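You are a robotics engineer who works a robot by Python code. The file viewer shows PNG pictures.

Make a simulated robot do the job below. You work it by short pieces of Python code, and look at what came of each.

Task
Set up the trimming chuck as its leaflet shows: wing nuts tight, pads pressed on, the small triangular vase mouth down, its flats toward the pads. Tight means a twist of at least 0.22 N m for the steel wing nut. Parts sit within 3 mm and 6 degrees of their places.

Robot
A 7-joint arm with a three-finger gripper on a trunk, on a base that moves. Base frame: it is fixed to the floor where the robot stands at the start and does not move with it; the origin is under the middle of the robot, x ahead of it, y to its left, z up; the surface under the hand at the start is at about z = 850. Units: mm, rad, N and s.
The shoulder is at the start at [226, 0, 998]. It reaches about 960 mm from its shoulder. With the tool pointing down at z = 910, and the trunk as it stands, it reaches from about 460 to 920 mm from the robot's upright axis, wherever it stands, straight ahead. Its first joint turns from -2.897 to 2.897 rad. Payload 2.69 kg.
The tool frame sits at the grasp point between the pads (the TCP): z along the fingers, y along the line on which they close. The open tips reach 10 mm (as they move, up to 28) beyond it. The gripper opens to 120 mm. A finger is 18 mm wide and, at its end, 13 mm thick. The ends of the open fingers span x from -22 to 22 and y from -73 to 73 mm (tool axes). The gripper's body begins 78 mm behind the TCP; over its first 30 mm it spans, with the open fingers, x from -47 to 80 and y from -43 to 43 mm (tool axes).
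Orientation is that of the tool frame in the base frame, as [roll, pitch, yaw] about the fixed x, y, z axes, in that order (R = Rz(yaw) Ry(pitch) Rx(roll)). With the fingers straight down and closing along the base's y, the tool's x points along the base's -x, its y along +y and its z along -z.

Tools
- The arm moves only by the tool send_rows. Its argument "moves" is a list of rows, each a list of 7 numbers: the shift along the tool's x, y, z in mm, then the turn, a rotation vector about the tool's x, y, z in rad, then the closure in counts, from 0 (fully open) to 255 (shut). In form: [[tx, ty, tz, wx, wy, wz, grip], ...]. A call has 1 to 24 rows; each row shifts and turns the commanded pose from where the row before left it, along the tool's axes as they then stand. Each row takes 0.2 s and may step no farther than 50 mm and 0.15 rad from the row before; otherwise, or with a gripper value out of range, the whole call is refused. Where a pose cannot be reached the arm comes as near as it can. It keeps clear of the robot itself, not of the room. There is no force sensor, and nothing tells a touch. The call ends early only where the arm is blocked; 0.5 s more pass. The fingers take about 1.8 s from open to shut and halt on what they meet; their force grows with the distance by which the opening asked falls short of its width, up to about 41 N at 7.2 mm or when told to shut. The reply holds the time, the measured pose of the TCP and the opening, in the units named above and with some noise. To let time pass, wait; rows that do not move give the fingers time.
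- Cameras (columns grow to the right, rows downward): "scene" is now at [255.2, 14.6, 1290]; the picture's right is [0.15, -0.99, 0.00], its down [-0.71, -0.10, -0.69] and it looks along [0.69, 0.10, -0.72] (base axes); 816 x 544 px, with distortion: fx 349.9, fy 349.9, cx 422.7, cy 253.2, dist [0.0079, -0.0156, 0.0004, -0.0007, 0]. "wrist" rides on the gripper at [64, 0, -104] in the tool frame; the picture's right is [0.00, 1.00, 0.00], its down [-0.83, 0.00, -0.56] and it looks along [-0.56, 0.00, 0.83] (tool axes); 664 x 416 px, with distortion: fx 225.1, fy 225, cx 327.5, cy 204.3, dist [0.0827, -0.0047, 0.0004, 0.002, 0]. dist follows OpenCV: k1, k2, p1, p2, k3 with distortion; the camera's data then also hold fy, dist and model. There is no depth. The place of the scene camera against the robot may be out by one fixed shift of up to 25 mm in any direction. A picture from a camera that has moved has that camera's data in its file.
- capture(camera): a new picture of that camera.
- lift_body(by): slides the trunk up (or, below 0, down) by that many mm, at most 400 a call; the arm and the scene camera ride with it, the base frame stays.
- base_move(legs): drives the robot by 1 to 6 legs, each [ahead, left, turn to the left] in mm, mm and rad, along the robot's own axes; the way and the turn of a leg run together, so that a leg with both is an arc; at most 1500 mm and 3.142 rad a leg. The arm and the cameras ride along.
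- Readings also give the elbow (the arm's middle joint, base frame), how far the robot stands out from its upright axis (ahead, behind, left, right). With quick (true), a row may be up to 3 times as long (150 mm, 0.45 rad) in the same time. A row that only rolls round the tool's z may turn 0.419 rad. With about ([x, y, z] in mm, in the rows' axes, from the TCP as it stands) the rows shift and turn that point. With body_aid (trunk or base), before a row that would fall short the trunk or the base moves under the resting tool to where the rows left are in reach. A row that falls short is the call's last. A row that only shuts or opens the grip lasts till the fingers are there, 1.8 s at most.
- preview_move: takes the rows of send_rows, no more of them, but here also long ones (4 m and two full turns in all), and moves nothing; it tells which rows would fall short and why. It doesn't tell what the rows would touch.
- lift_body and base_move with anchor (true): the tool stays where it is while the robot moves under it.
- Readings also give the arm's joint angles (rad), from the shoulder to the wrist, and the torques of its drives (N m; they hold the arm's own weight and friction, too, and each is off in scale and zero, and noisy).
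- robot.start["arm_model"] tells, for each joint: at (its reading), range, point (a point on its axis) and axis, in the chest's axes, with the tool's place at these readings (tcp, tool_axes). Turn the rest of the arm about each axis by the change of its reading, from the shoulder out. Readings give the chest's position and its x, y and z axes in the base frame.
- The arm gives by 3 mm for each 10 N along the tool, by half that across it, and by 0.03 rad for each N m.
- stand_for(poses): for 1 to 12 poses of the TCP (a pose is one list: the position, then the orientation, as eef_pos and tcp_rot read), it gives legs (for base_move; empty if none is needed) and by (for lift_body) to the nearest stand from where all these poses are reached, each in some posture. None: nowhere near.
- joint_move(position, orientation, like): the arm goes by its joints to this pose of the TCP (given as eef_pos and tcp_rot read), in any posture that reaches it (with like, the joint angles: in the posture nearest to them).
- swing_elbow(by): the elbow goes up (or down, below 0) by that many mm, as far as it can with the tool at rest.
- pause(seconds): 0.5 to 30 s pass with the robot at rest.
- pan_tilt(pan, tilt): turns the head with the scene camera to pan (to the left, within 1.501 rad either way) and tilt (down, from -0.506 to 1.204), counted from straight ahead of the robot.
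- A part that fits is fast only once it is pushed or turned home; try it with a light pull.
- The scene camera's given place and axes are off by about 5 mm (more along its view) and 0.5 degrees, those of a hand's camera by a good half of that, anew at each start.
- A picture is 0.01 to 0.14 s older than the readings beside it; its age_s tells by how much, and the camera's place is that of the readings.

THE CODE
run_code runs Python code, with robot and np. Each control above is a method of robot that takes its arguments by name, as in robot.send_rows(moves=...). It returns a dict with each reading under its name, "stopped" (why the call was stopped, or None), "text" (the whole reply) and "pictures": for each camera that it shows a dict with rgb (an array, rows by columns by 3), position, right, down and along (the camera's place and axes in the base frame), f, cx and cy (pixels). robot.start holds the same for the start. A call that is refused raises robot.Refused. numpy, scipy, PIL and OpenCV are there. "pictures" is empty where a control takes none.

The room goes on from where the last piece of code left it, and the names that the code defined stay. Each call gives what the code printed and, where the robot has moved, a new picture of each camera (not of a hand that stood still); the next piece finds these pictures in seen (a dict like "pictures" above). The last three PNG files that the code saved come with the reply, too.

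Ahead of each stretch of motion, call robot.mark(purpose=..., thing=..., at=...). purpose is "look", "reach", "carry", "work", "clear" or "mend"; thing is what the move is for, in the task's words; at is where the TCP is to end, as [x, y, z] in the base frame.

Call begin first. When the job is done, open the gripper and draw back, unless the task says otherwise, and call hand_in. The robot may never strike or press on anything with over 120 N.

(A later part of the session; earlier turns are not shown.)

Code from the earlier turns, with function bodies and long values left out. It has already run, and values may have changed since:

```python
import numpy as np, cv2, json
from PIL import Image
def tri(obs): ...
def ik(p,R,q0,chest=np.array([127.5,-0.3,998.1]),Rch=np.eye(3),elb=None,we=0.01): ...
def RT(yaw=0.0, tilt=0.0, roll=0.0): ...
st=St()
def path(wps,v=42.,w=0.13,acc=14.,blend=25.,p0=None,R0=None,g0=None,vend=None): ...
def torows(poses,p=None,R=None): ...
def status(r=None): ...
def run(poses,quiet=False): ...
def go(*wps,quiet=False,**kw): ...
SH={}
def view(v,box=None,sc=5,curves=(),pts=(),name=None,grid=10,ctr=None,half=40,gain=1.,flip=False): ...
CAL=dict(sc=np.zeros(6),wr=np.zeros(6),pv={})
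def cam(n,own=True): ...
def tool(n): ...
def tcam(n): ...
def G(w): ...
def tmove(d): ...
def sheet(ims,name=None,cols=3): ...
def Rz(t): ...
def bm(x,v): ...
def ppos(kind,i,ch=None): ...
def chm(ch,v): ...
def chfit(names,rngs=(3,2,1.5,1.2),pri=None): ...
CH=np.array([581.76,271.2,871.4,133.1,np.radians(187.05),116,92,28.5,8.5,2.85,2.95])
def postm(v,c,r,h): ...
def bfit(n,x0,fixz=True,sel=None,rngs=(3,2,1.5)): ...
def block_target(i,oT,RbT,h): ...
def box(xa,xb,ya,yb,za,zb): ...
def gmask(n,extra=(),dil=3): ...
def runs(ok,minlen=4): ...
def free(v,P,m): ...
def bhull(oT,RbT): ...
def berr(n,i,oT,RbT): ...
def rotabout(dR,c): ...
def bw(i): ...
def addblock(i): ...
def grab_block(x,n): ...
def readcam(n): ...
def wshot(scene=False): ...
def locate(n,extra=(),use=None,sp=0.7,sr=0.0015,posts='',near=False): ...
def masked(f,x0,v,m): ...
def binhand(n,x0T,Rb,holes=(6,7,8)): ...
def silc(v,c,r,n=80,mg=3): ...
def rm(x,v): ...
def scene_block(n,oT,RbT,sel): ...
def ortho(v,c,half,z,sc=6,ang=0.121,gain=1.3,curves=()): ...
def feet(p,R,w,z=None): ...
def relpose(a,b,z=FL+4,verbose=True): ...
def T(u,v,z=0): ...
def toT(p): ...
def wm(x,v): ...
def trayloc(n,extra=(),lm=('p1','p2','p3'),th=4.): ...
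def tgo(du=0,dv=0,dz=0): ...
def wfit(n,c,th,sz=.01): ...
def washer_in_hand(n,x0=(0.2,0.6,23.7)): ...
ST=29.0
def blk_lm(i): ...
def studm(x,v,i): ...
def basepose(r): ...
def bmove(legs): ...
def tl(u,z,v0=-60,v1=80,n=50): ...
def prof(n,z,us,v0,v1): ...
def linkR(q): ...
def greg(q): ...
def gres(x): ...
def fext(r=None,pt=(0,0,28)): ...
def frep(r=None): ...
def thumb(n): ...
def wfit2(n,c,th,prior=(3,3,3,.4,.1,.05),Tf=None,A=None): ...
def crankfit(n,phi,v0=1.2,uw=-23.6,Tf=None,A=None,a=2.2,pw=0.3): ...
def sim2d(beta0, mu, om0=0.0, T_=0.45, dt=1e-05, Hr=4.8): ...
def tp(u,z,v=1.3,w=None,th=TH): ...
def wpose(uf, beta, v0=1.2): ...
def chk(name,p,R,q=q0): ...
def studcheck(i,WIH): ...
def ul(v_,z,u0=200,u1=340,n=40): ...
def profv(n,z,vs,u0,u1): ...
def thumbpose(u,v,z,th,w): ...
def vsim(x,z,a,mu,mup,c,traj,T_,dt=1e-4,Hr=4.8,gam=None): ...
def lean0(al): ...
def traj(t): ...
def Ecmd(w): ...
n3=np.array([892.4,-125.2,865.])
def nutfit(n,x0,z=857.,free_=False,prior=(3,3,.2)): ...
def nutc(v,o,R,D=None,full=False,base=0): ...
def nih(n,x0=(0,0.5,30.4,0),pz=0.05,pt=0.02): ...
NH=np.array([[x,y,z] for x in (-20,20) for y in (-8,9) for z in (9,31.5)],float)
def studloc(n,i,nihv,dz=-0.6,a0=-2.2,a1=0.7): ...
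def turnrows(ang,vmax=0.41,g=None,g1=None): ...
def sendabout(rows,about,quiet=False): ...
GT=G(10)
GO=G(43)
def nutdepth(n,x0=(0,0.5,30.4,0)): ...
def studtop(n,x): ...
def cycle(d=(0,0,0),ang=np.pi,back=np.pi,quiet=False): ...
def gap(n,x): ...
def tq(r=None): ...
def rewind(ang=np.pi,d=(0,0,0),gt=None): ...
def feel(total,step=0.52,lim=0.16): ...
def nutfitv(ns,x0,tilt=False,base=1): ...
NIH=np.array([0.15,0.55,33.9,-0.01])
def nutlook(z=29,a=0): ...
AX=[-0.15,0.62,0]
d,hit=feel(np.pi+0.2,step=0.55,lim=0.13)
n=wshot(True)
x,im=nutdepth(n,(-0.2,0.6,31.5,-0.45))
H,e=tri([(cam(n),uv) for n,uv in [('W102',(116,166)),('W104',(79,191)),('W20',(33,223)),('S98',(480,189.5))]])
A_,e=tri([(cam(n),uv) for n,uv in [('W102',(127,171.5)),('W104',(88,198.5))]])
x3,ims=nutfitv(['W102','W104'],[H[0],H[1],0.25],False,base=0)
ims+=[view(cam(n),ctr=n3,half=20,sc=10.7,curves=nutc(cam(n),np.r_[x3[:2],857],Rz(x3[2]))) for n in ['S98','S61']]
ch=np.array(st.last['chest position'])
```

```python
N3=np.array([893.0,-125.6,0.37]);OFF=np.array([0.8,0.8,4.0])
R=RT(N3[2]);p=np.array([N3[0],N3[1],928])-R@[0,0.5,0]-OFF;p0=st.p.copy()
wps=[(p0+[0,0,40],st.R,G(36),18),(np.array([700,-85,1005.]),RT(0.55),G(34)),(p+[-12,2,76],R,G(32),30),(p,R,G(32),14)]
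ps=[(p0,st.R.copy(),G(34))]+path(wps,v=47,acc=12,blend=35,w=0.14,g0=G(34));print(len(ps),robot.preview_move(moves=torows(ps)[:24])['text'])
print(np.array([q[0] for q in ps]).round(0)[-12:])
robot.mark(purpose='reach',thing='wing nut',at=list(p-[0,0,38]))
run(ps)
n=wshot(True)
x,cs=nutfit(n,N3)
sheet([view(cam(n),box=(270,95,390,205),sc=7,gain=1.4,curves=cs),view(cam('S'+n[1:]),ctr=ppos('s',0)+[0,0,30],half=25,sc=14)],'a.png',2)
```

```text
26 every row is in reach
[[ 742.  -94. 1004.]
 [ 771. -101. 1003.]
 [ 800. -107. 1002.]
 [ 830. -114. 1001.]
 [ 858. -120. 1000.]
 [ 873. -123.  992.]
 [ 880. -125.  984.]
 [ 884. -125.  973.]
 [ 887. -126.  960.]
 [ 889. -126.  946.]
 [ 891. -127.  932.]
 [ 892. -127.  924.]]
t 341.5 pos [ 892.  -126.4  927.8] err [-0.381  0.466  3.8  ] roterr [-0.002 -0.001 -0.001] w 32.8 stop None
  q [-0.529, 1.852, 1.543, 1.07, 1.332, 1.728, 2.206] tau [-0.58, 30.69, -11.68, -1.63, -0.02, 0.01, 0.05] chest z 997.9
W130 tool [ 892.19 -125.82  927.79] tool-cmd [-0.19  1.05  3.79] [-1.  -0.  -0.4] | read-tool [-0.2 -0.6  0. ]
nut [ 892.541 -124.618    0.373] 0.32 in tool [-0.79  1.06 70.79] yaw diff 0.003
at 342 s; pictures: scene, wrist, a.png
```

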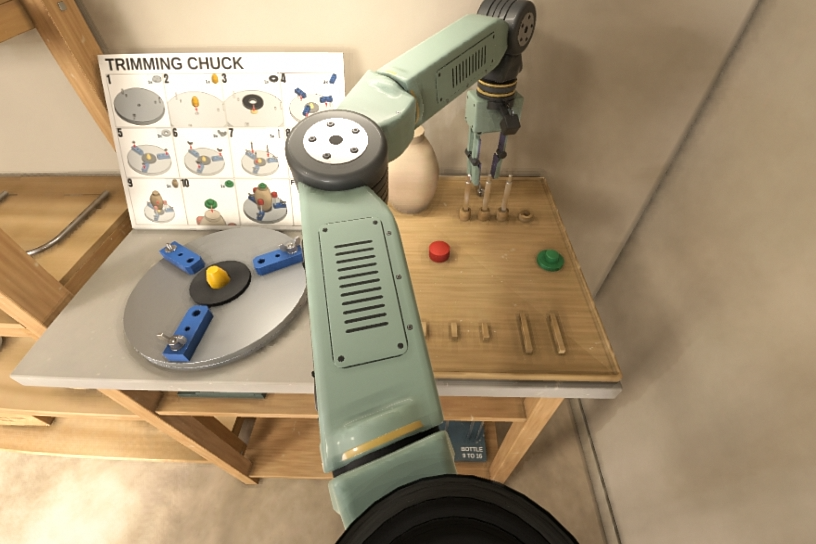

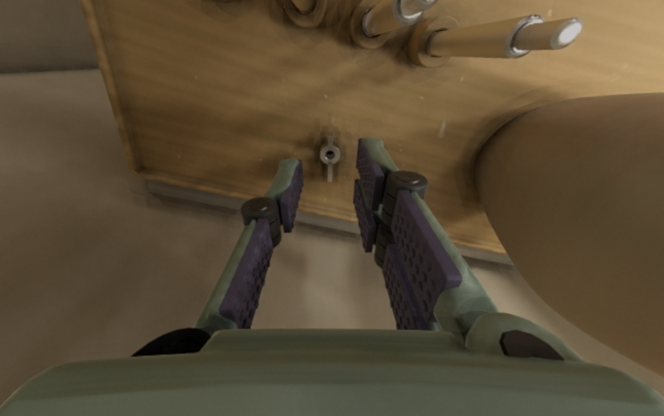

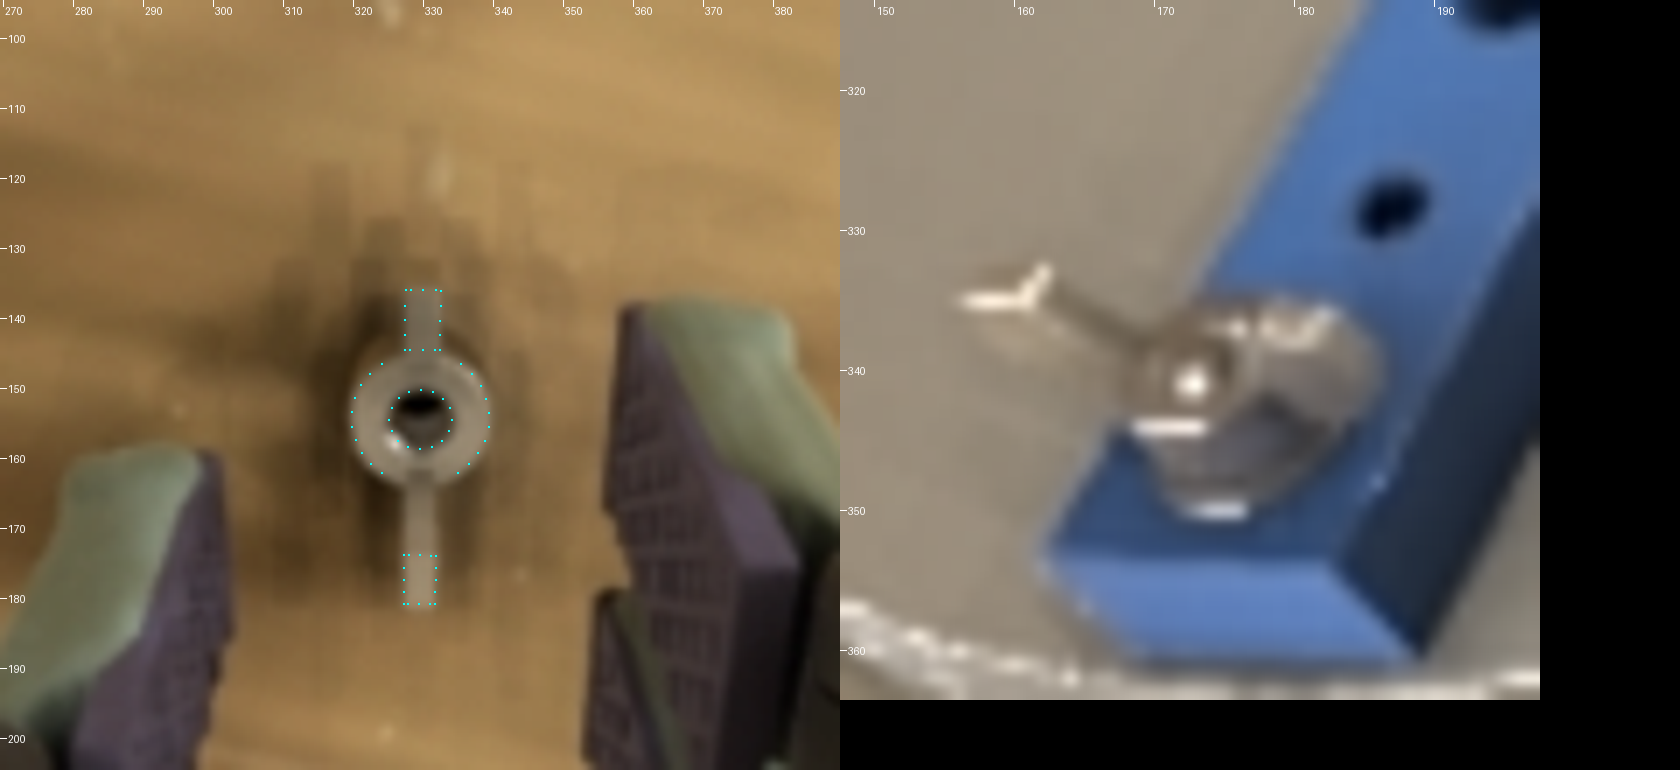

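```python
ims=[]
R0=[np.array([815,-96,951.]),np.array([818,-131,951.]),np.array([822,-167,951.])]
for n in ['W82','W102','W104','W130']: ims.append(view(cam(n),box=dict(W82=(0,60,270,150),W102=(110,110,260,340),W104=(20,120,260,370),W130=(260,0,600,80))[n],sc=dict(W82=3.3,W102=3,W104=3,W130=2.6)[n],gain=1.4,pts=R0,grid=20))
sheet(ims,'a.png',2)
print(tri([(cam('W82'),(24,112)),(cam('W130'),(569,32))]))
print(tri([(cam('W82'),(111,117)),(cam('W102'),(164,287))]))
print(tri([(cam('W82'),(189,120)),(cam('W102'),(139,221)),(cam('W104'),(52,313)),(cam('W97'),(39,168))]))
```

```text
(array([811.092, -93.105, 950.942]), [array([0.6, 0.8]), array([-1.3,  1.8])])
(array([ 816.642, -132.022,  953.962]), [array([-1.2,  0.6]), array([-0.2, -1.3])])
(array([ 821.69 , -168.138,  953.639]), [array([-0.4, -0. ]), array([-0. , -1.6]), array([ 1.3, -1.2]), array([-2.9,  0.7])])
at 342 s; pictures: a.png
```

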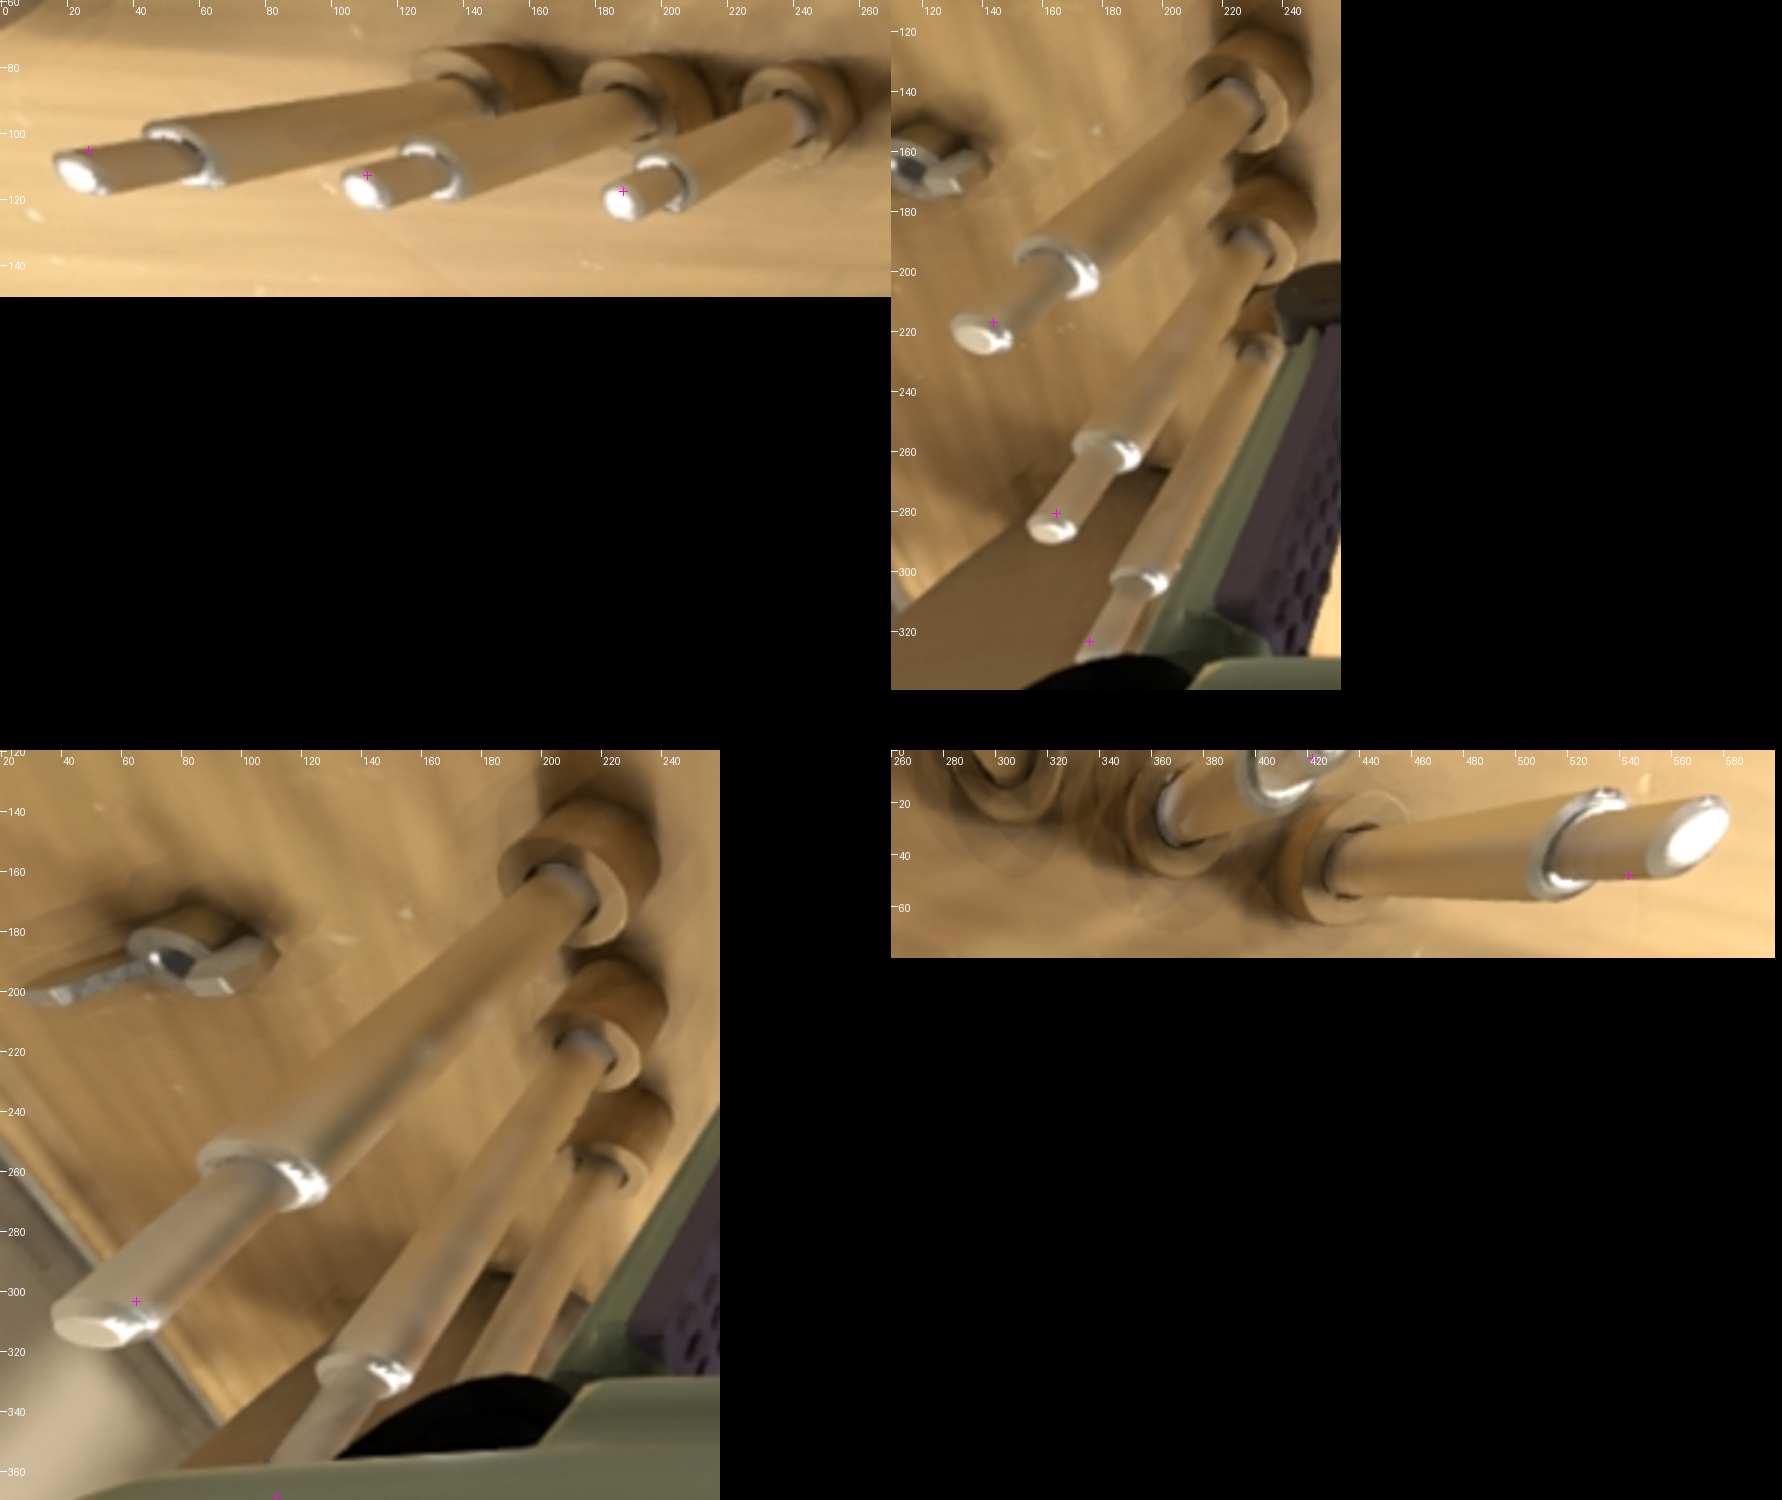

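```python
import inspect
status()
```

```text
t 341.5 pos [ 892.  -126.4  927.8] err [-0.381  0.466  3.8  ] roterr [-0.002 -0.001 -0.001] w 32.8 stop None
  q [-0.529, 1.852, 1.543, 1.07, 1.332, 1.728, 2.206] tau [-0.58, 30.69, -11.68, -1.63, -0.02, 0.01, 0.05] chest z 997.9
at 342 s; pictures: none, as the robot has not moved
```

```python
print(GT,GO,AX,NIH,N3,ST,CH)
Image.fromarray(SH['W130']['rgb']).resize((1328,832),Image.BICUBIC).save('a.png')
```

```text
234 164 [-0.15, 0.62, 0] [ 0.15  0.55 33.9  -0.01] [ 893.   -125.6     0.37] 29.0 [581.76  271.2   871.4   133.1     3.265 116.     92.     28.5     8.5     2.85    2.95 ]
at 342 s; pictures: a.png
```

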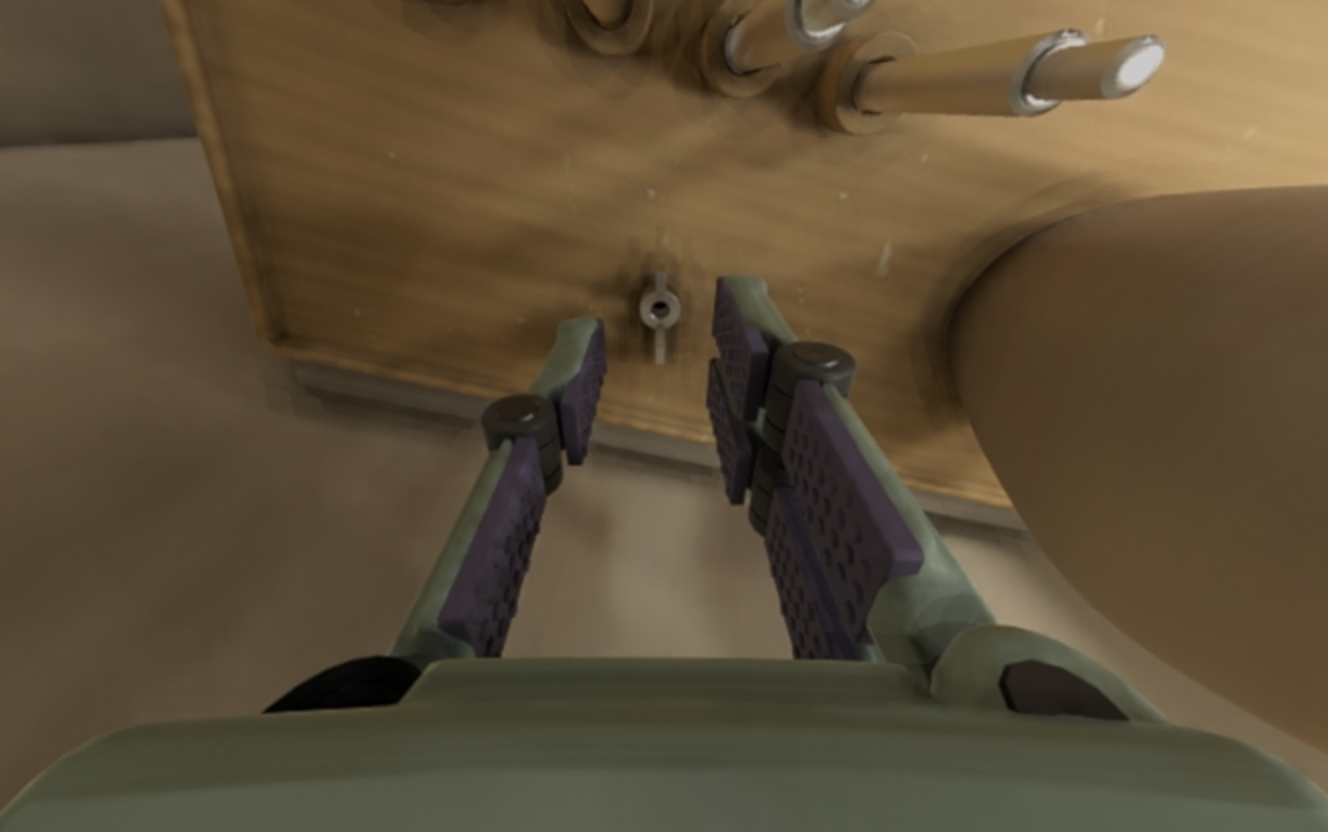

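```python
robot.mark(purpose='reach',thing='wing nut',at=[892.5,-124.6,887.0])
p=tmove([-0.75,0.5,40.3])
go((p,st.R,G(26)),v=22,acc=9)
frep()
n=wshot()
x,im=nih(n,(0,0.5,30.4,0),pz=1.0)
sheet([im,view(tcam(n),(0,0,664,416),1.5,grid=50)],'a.png',2)
```

```text
t 342.7 pos [ 894.5 -125.1  886.3] err [1.601 1.029 2.6  ] roterr [-0.002 -0.001 -0.001] w 26.8 stop None
  q [-0.548, 1.799, 1.571, 1.121, 1.361, 1.67, 2.189] tau [-0.59, 30.52, -11.91, -1.58, 0.0, -0.03, 0.04] chest z 997.8
F(u,v,z) [-0.6 -0.4  0.4] [-0.42 -0.1   0.34 -0.95  0.05 -0.09 -0.04]
W131 tool [ 894.37 -124.86  886.86] tool-cmd [1.47 1.27 3.16] [-2.4 -0.1 -1.3] | read-tool [ 0.1 -0.2 -0.6]
nut in hand [ 2.302 -0.09  27.844 -0.005  0.001  0.02 ] 0.42
at 343 s; pictures: scene, wrist, a.png
```

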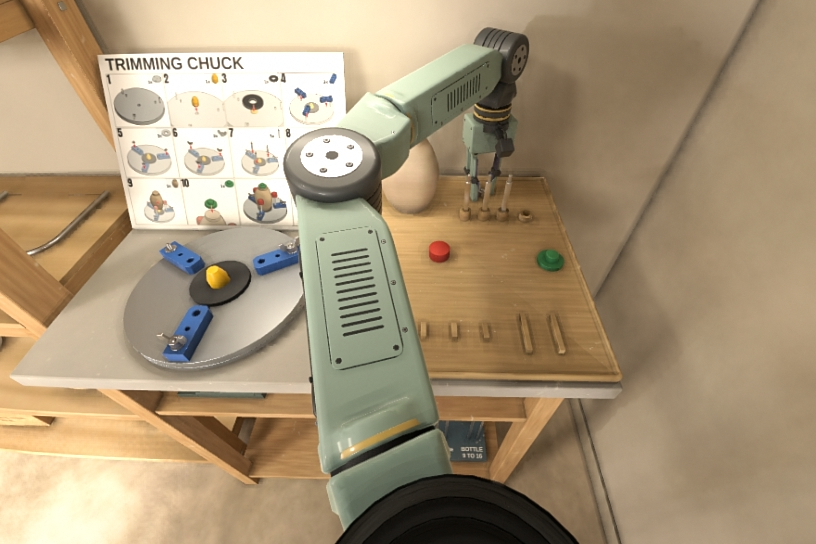

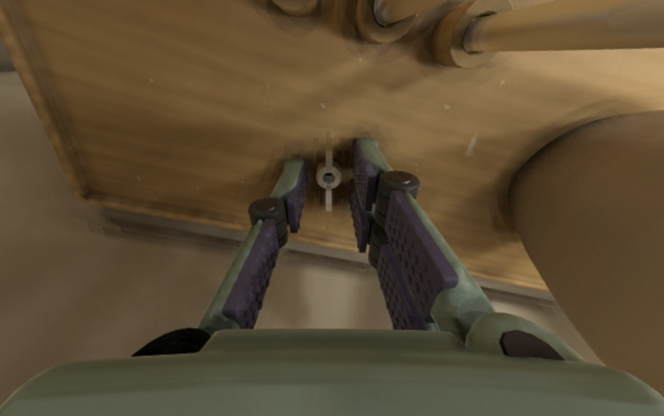

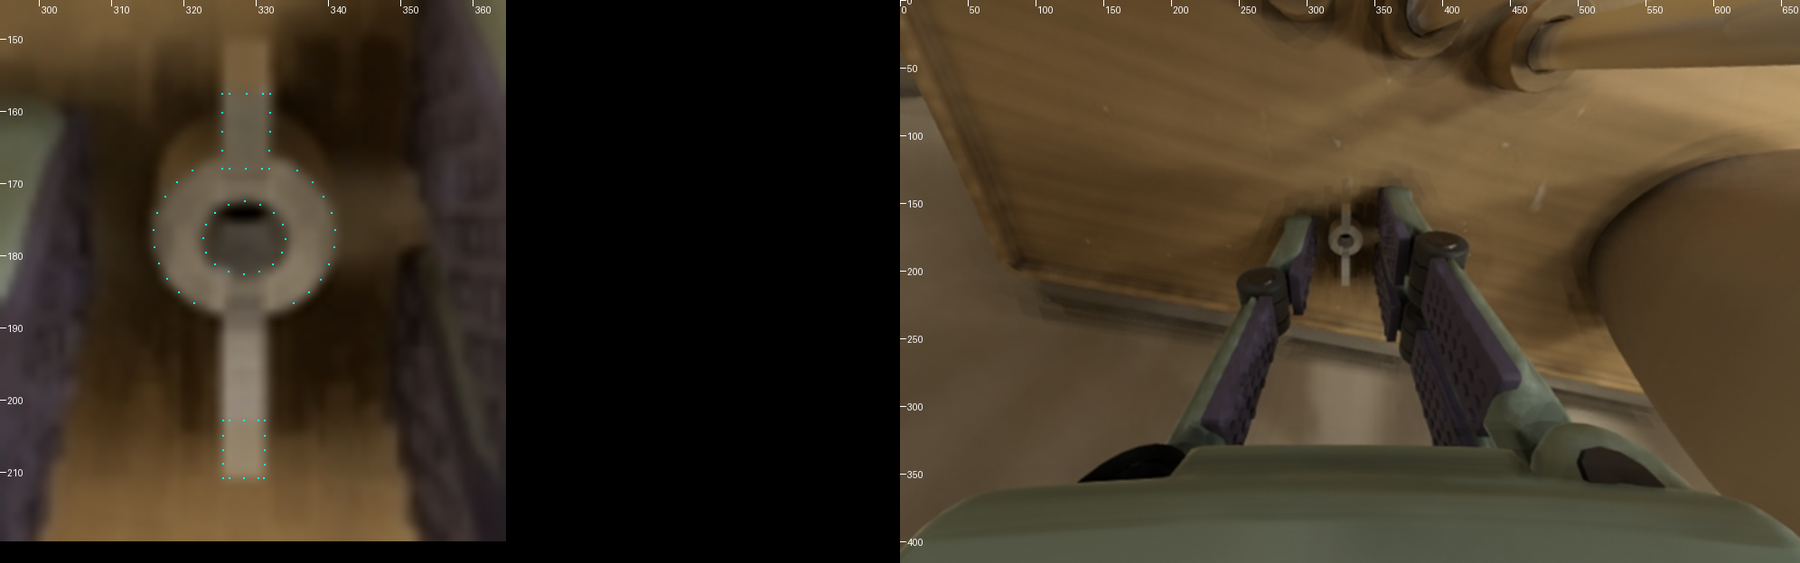

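```python
x,im=nih(n,(1,0.,29.7,0),pz=0.02,pt=0.005)
p=tmove([x[0]*1.0+0.2,x[1]-0.55,-0.4])
run([(p,st.R.copy(),G(22)),(p,st.R.copy(),G(8.5))])
frep()
n=wshot()
x,im=nih(n,(0,0.5,30.2,0))
sheet([im],'a.png',1)
```

```text
nut in hand [ 1.018 -0.059 29.698 -0.004 -0.     0.001] 0.45
t 343.5 pos [ 893.  -126.1  885.9] err [1.016 1.037 1.8  ] roterr [-0.002 -0.001 -0.001] w 14.3 stop None
  q [-0.55, 1.801, 1.569, 1.126, 1.361, 1.67, 2.185] tau [-0.43, 31.41, -12.18, -1.75, -0.11, 0.2, 0.09] chest z 997.8
F(u,v,z) [ 0.3 -0.5 -1.4] [-0.26  0.86  0.09 -1.1  -0.06  0.14  0.01]
W132 tool [ 893.03 -125.29  886.43] tool-cmd [1.05 1.84 2.33] [-1.9  0.7 -1.1] | read-tool [-0.  -0.8 -0.5]
nut in hand [-0.931  0.686 30.188  0.014 -0.012 -0.007] 0.54
at 344 s; pictures: scene, wrist, a.png
```

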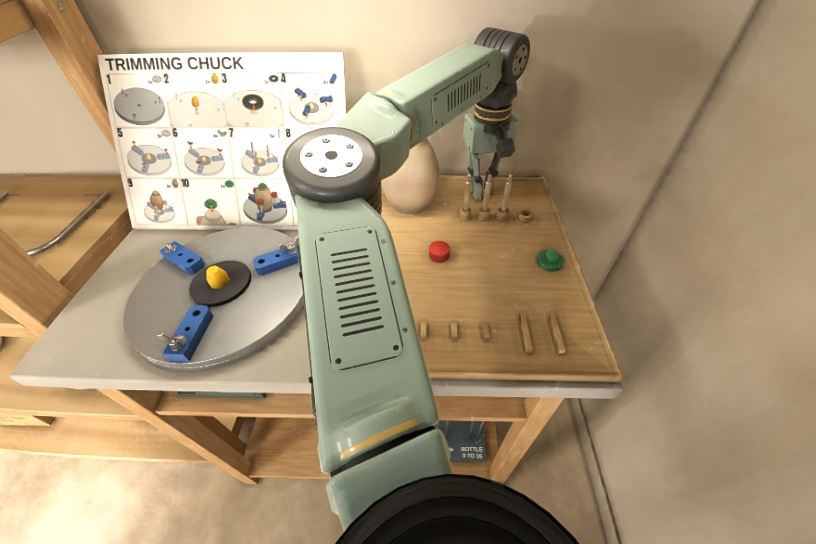

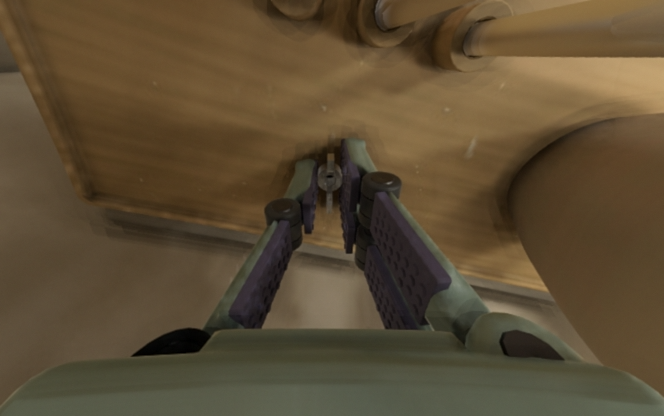

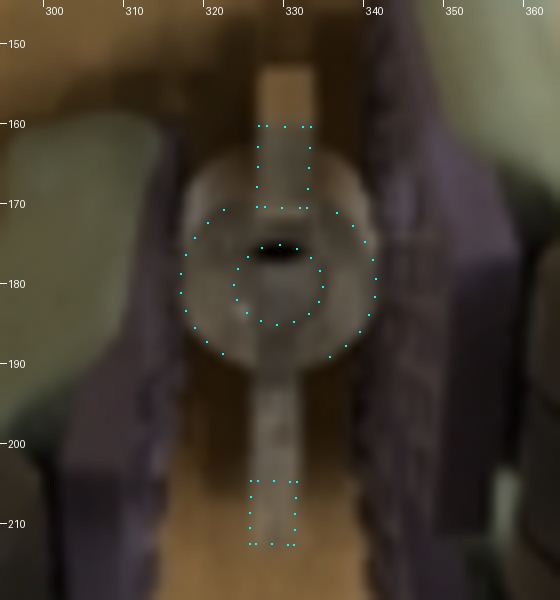

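```python
s=ppos('s',2)+[0,0,ST];print(s)
NIH=np.array([-0.4,0.65,29.9,0.01])
Rf=RT(5.15);pf=s+[0,0,18]-Rf@NIH[:3]-np.array([0.3,0.8,3.3])
robot.mark(purpose='carry',thing='wing nut',at=[float(v) for v in pf])
p0=st.p.copy()
wps=[(p0+[0,0,60],st.R,st.g),(p0+[-8,2,118],RT(0.7),st.g),([740,-70,1020],RT(2.0),st.g),([645,150,1005],RT(3.6),st.g),([pf[0],pf[1]-4,pf[2]+32],RT(5.0),st.g),(pf,Rf,st.g,25)]
ps=path(wps,w=0.143,blend=60);print(len(ps))
rows=torows(ps);print(np.abs(np.array(rows))[:,:6].max(0), max(np.linalg.norm(r[3:6]) for r in rows))
print(robot.preview_move(moves=rows[:24])['text'])
```

```text
[626.992 378.018 900.4  ]
38
[22.568 21.45  31.879  0.     0.     0.142] 0.14199337406315396
every row is in reach
at 344 s; pictures: scene, wrist
```

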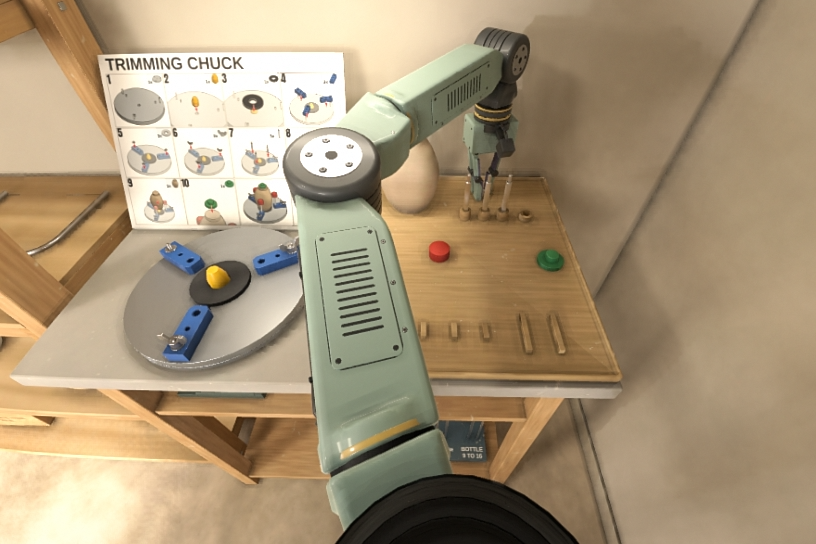

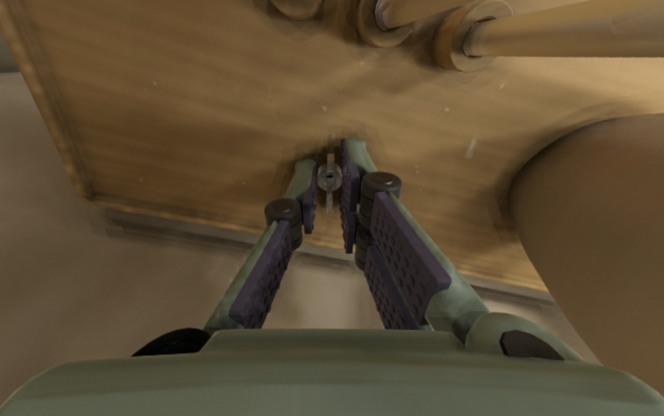

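```python
run(ps[:14],quiet=True);n1=wshot(scene=True)
run(ps[14:]);frep()
n=wshot(scene=True)
x,im=nih(n,NIH)
e,im2=studloc(n,2,np.r_[x[:2],NIH[2]])
sheet([im,im2,view(cam(n1),(0,0,664,416),1.3,grid=50)],'a.png',2)
```

```text
W133 tool [ 744.11  -66.04 1021.88] tool-cmd [-0.26  0.87  3.12] [1.5 1.8 2.7] | read-tool [-0.1  0.4 -0.3]
t 352.0 pos [625.2 379.  950.4] err [-0.733  1.695  5.4  ] roterr [0.003 0.003 0.003] w 14.3 stop None
  q [-1.543, 1.918, 1.548, 1.175, 1.26, 1.723, -1.67] tau [0.25, 29.1, -11.96, -2.41, -0.07, 0.15, 0.13] chest z 997.5
F(u,v,z) [ 0.3  0.4 -0.1] [ 0.42  0.07  0.25 -0.58 -0.07  0.16  0.05]
W134 tool [625.63 379.13 950.55] tool-cmd [-0.3   1.83  5.55] [3.2 2.1 2.3] | read-tool [-0.4 -0.1 -0.1]
nut in hand [-0.64   0.505 29.899  0.029 -0.006 -0.006] 0.51
local: stud shift [-0.87  1.82] R 8.54 0.42 nut-stud [ 0.18 -0.97 19.65]
at 352 s; pictures: scene, wrist, a.png
```

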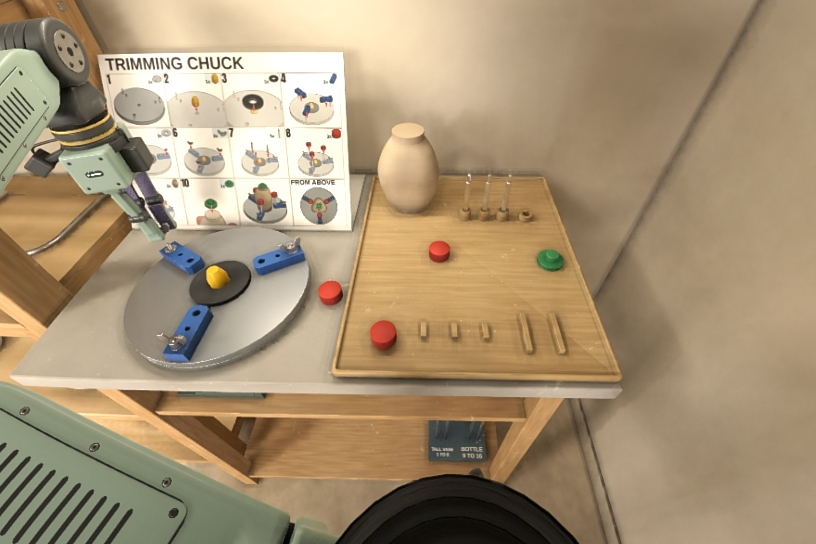

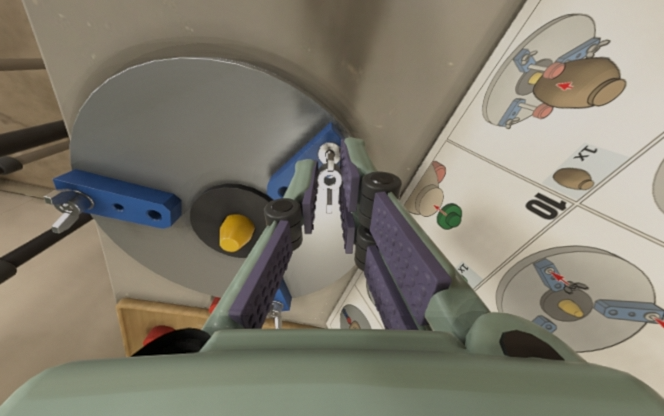

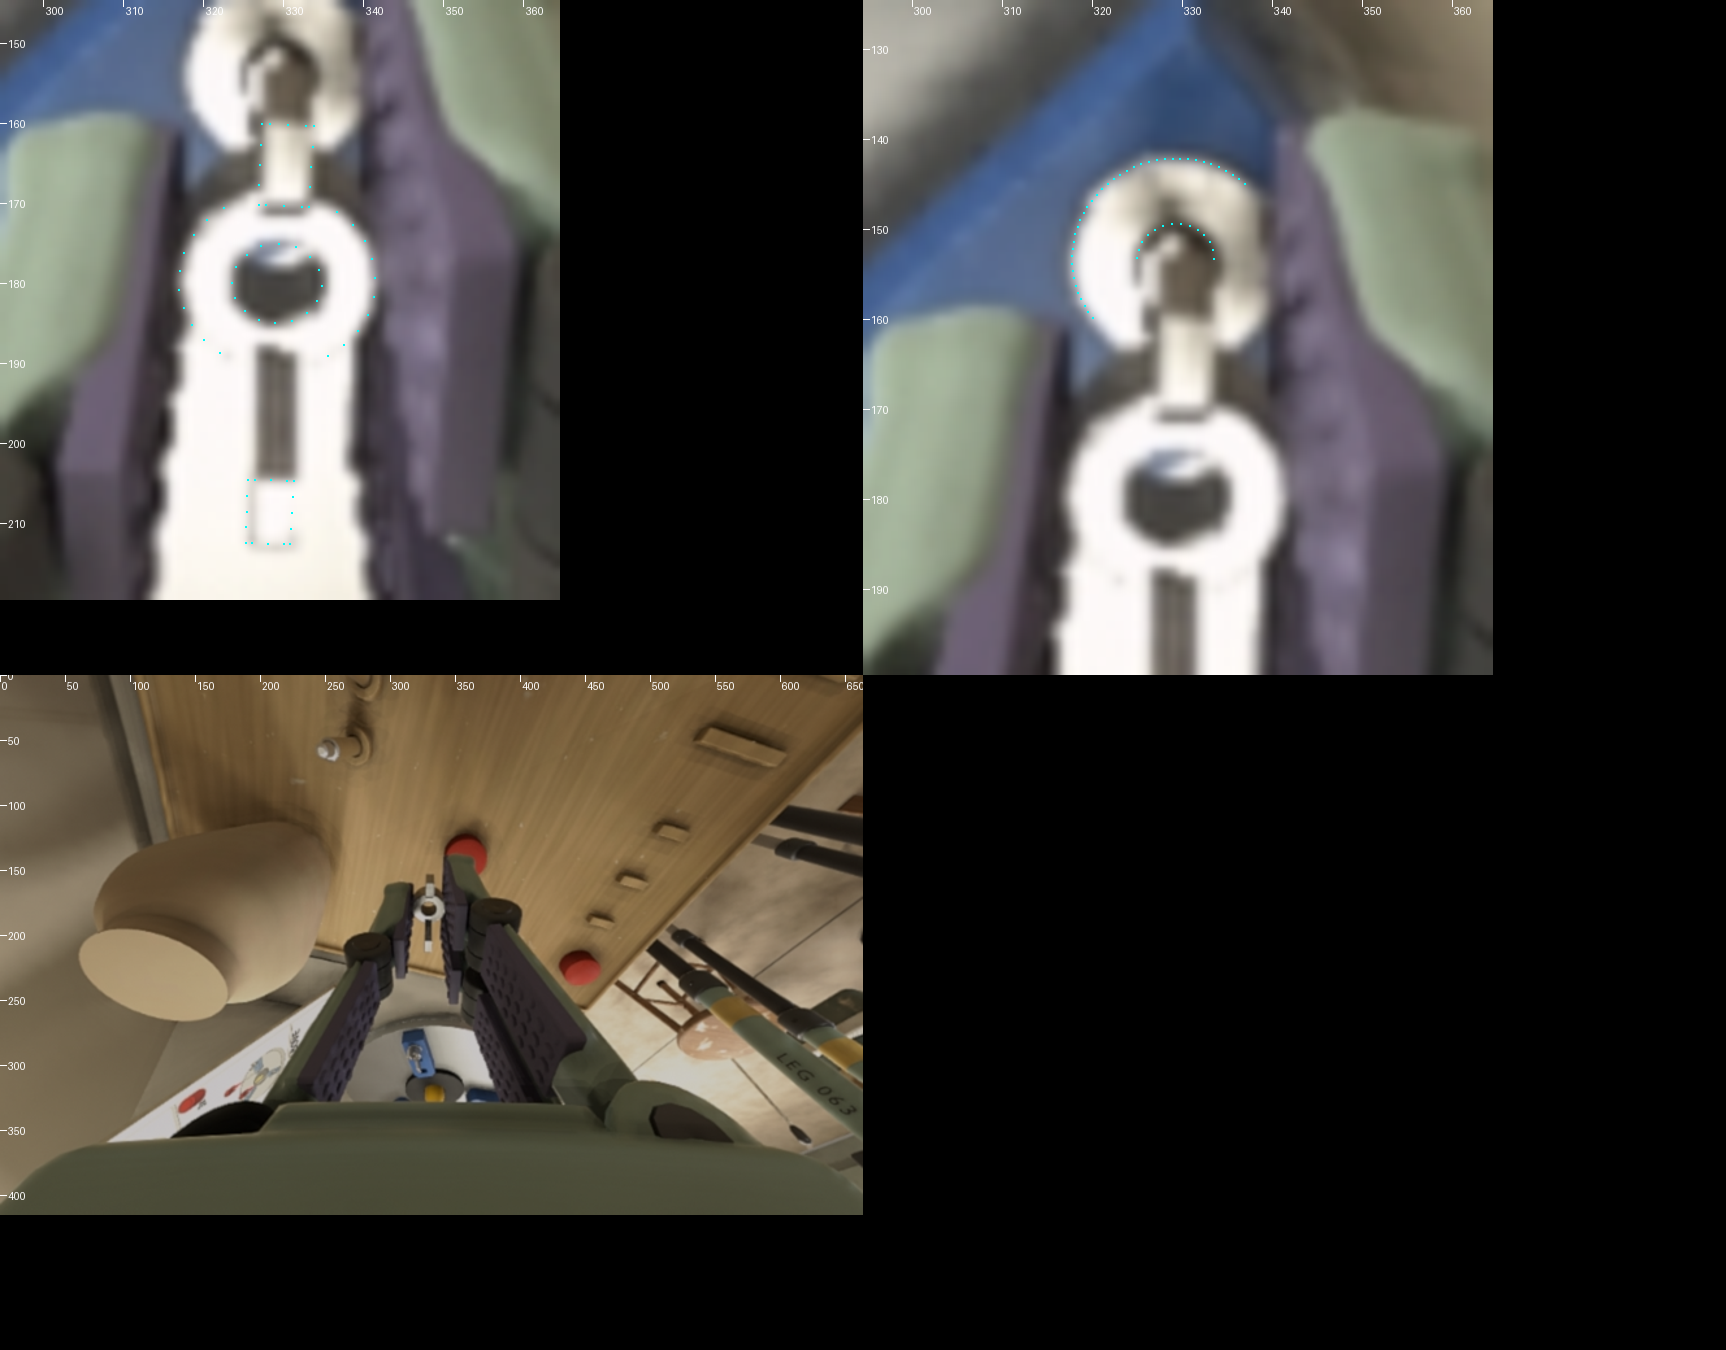

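```python
cs=locate(n,[NH],near=False)
pt,Rt=tool(n);print(pt+Rt@np.r_[x[:2],NIH[2]]-s)
view(cam(n),(0,0,664,416),2.5,curves=cs,grid=50,name='a.png')
print(CAL['pv'][n]);
for k in ['W126','W127','W128','W129','W130']:
    if k in CAL['pv']: print(k,CAL['pv'][k]-0.5*readcam(k))
```

```text
locate W134 [ 1.11 -0.85  0.84] [-4.  -3.9 -0.4] rms 0.46 tool shift [ 0.65  0.14 -0.92]
W134 tool [626.29 379.27 949.63] tool-cmd [0.35 1.97 4.63] [-1.9  3.5  0.5] | read-tool [-1.1 -0.3  0.8]
[-0.081  0.832 19.327]
[ 0.755 -0.962  0.919 -0.004 -0.005 -0.001]
W126 [0. 0. 0. 0. 0. 0.]
W127 [0. 0. 0. 0. 0. 0.]
W128 [0. 0. 0. 0. 0. 0.]
W129 [0. 0. 0. 0. 0. 0.]
W130 [0. 0. 0. 0. 0. 0.]
at 352 s; pictures: a.png
```

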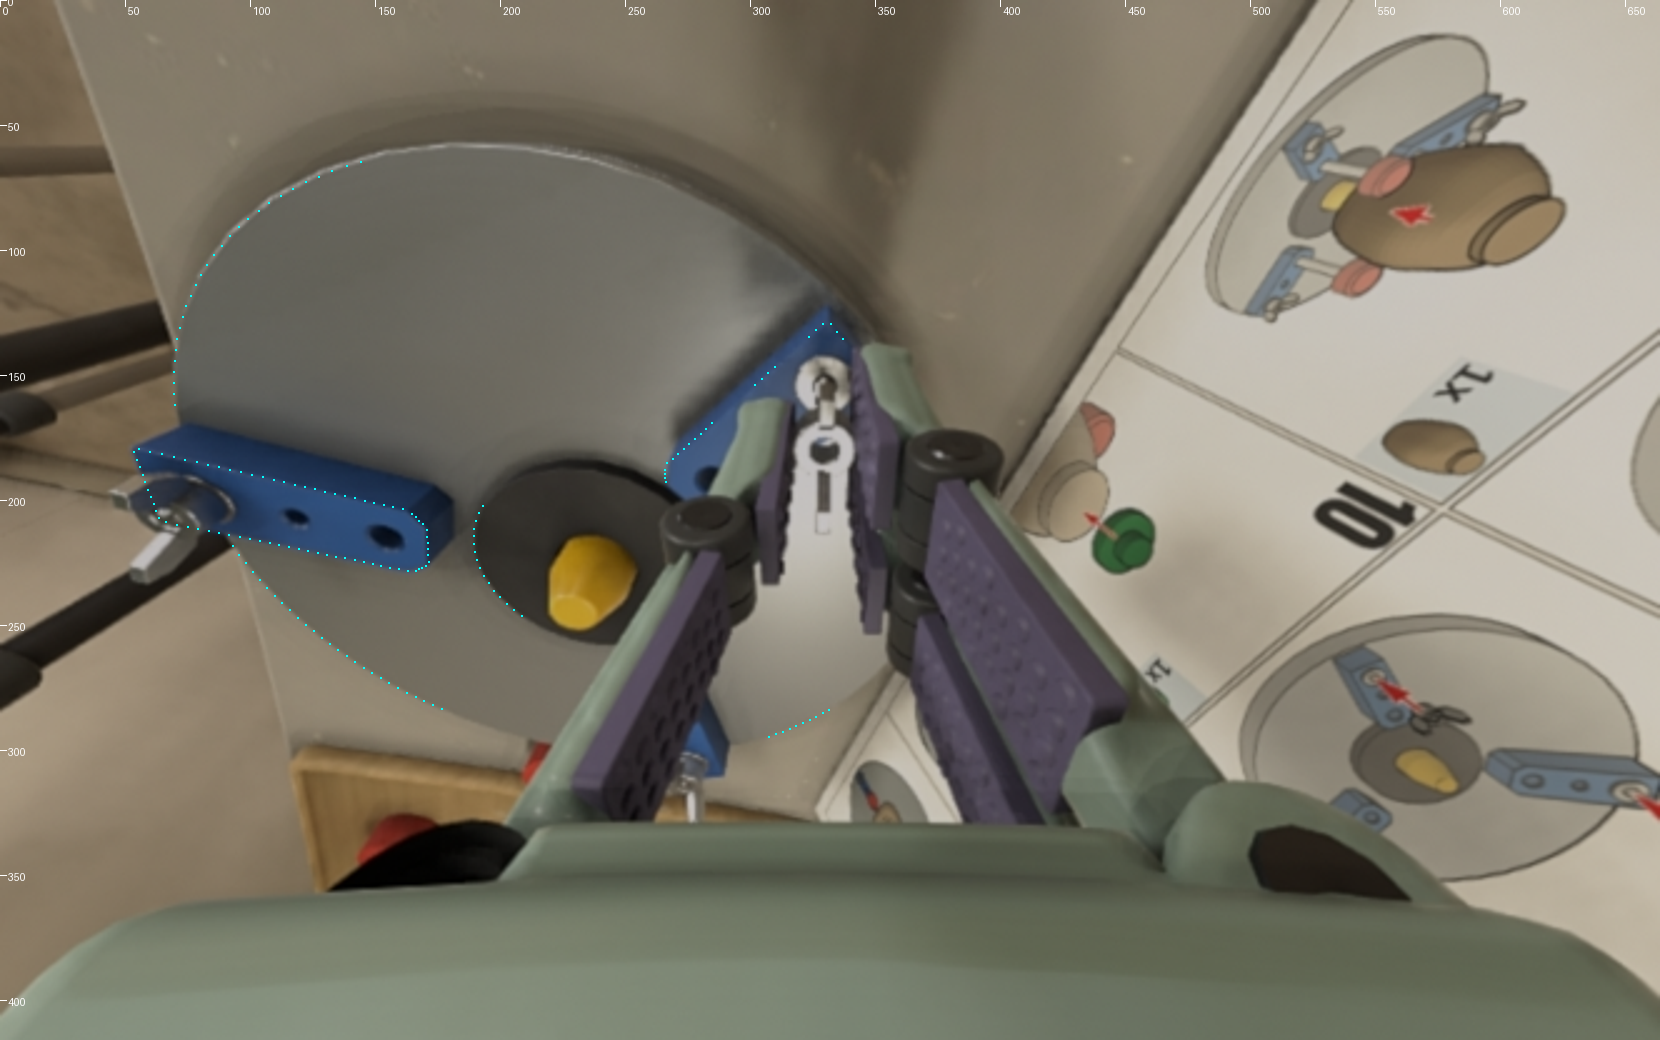

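```python
robot.mark(purpose='carry',thing='wing nut',at=[626.2,379.2,927.5])
go((st.p+[0,0.2,-14],st.R,st.g),v=10,acc=5);frep()
n=wshot()
x,im=nih(n,NIH)
e,im2=studloc(n,2,np.r_[x[:2],NIH[2]],a0=-1.6)
cs=locate(n,[NH],near=False)
pt,Rt=tool(n);print(pt+Rt@np.r_[x[:2],NIH[2]]-s)
sheet([im,im2],'a.png',2)
```

```text
t 353.1 pos [626.4 376.9 935. ] err [ 0.467 -0.605  4.   ] roterr [0.002 0.001 0.001] w 14.3 stop None
  q [-1.55, 1.901, 1.559, 1.199, 1.269, 1.7, -1.679] tau [-0.39, 30.03, -12.56, -2.1, -0.1, -0.06, 0.06] chest z 997.5
F(u,v,z) [ 0.  -0.  -1.6] [-0.22  1.03 -0.17 -0.34 -0.1  -0.05 -0.02]
W135 tool [626.31 377.37 935.61] tool-cmd [ 0.38 -0.13  4.61] [2.6 2.5 0.7] | read-tool [ 0.1 -0.5 -0.6]
nut in hand [-0.552  0.516 29.898  0.035 -0.003 -0.003] 0.47
local: stud shift [-0.75  0.81] R 8.58 0.43 nut-stud [ 0.69 -1.66  4.7 ]
locate W135 [ 1.96 -1.45  1.18] [-4.9 -7.1  0.1] rms 0.51 tool shift [ 0.99  0.54 -1.48]
W135 tool [627.3  377.91 934.12] tool-cmd [1.37 0.4  3.12] [-4.3  5.7 -3.4] | read-tool [-0.9 -1.   0.9]
[ 0.841 -0.524  3.821]
at 353 s; pictures: scene, wrist, a.png
```

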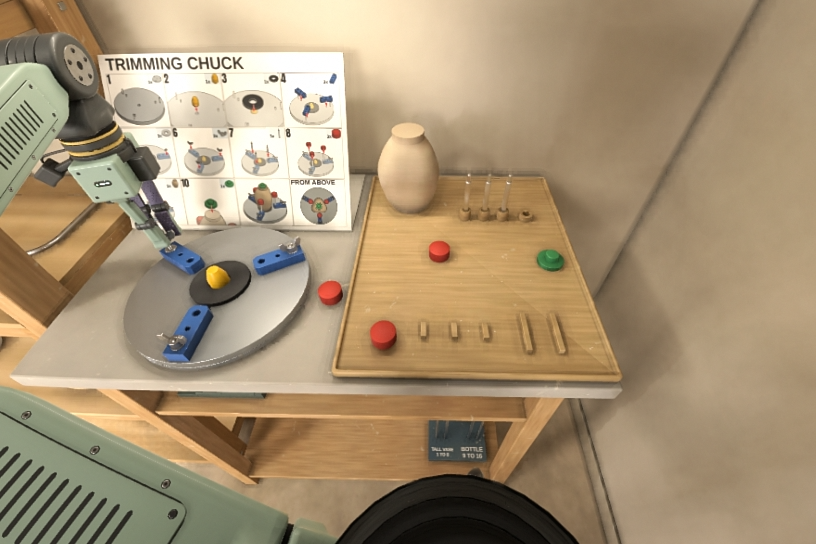

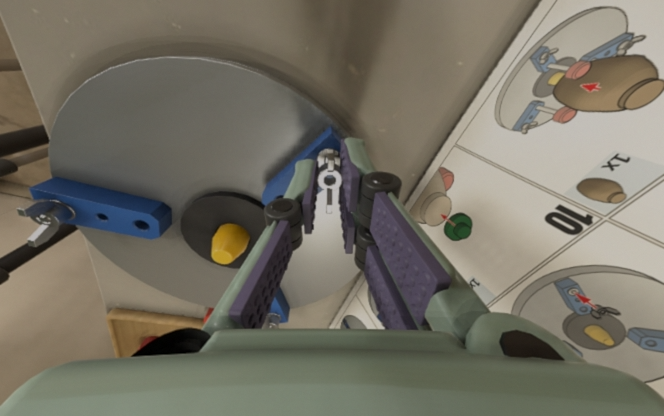

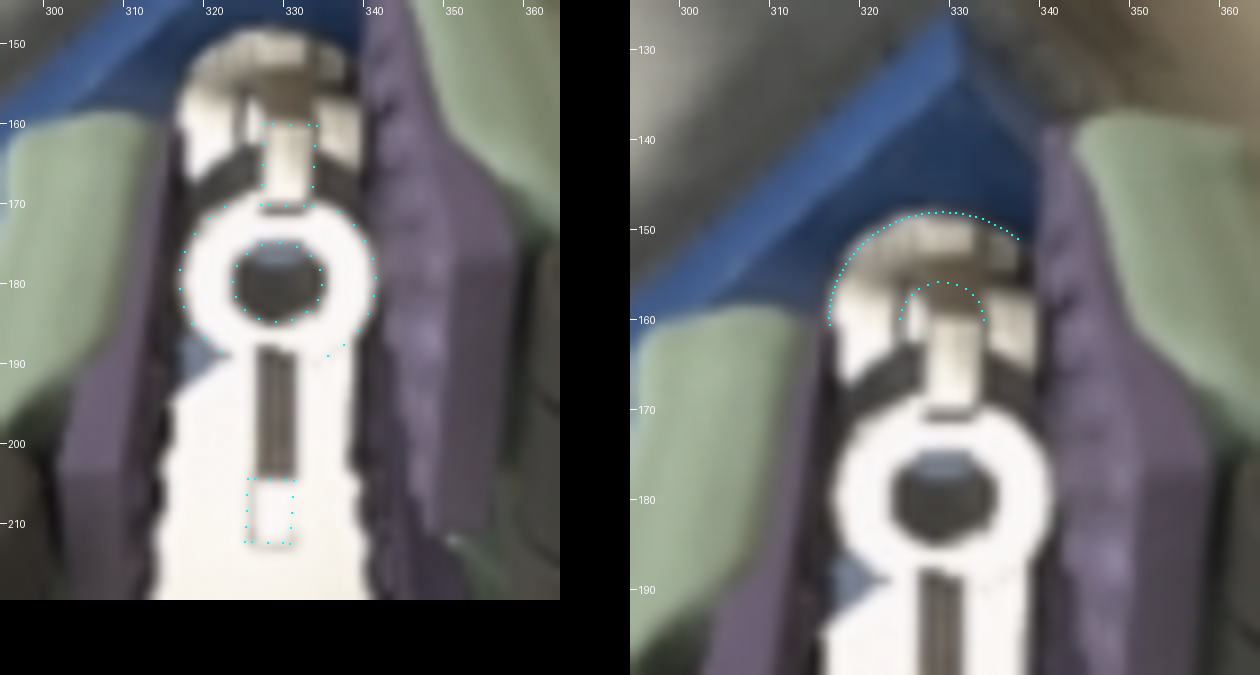

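```python
p=st.p+[-0.75,1.25,-1.5]
go((p,st.R,st.g),(p+[0,0,-6.5],st.R,st.g),v=3,acc=3,blend=1);frep()
n=wshot()
x,im=nih(n,NIH)
sheet([im],'a.png',1)
```

```text
t 353.9 pos [625.7 379.5 928.1] err [0.517 0.745 5.1  ] roterr [0.002 0.001 0.001] w 14.3 stop None
  q [-1.555, 1.894, 1.564, 1.208, 1.274, 1.689, -1.679] tau [-0.93, 26.76, -10.99, -2.0, 0.19, 0.18, 0.09] chest z 997.5
F(u,v,z) [ 0.9 -0.7  4.1] [-0.76 -2.23  1.47 -0.27  0.19  0.19  0.01]
W136 tool [625.75 379.56 928.65] tool-cmd [0.57 0.81 5.65] [ 2.8  0.6 -0.3] | read-tool [-0.1 -0.1 -0.5]
nut in hand [-0.527  0.518 29.898  0.028 -0.004 -0.003] 0.48
at 354 s; pictures: scene, wrist, a.png
```

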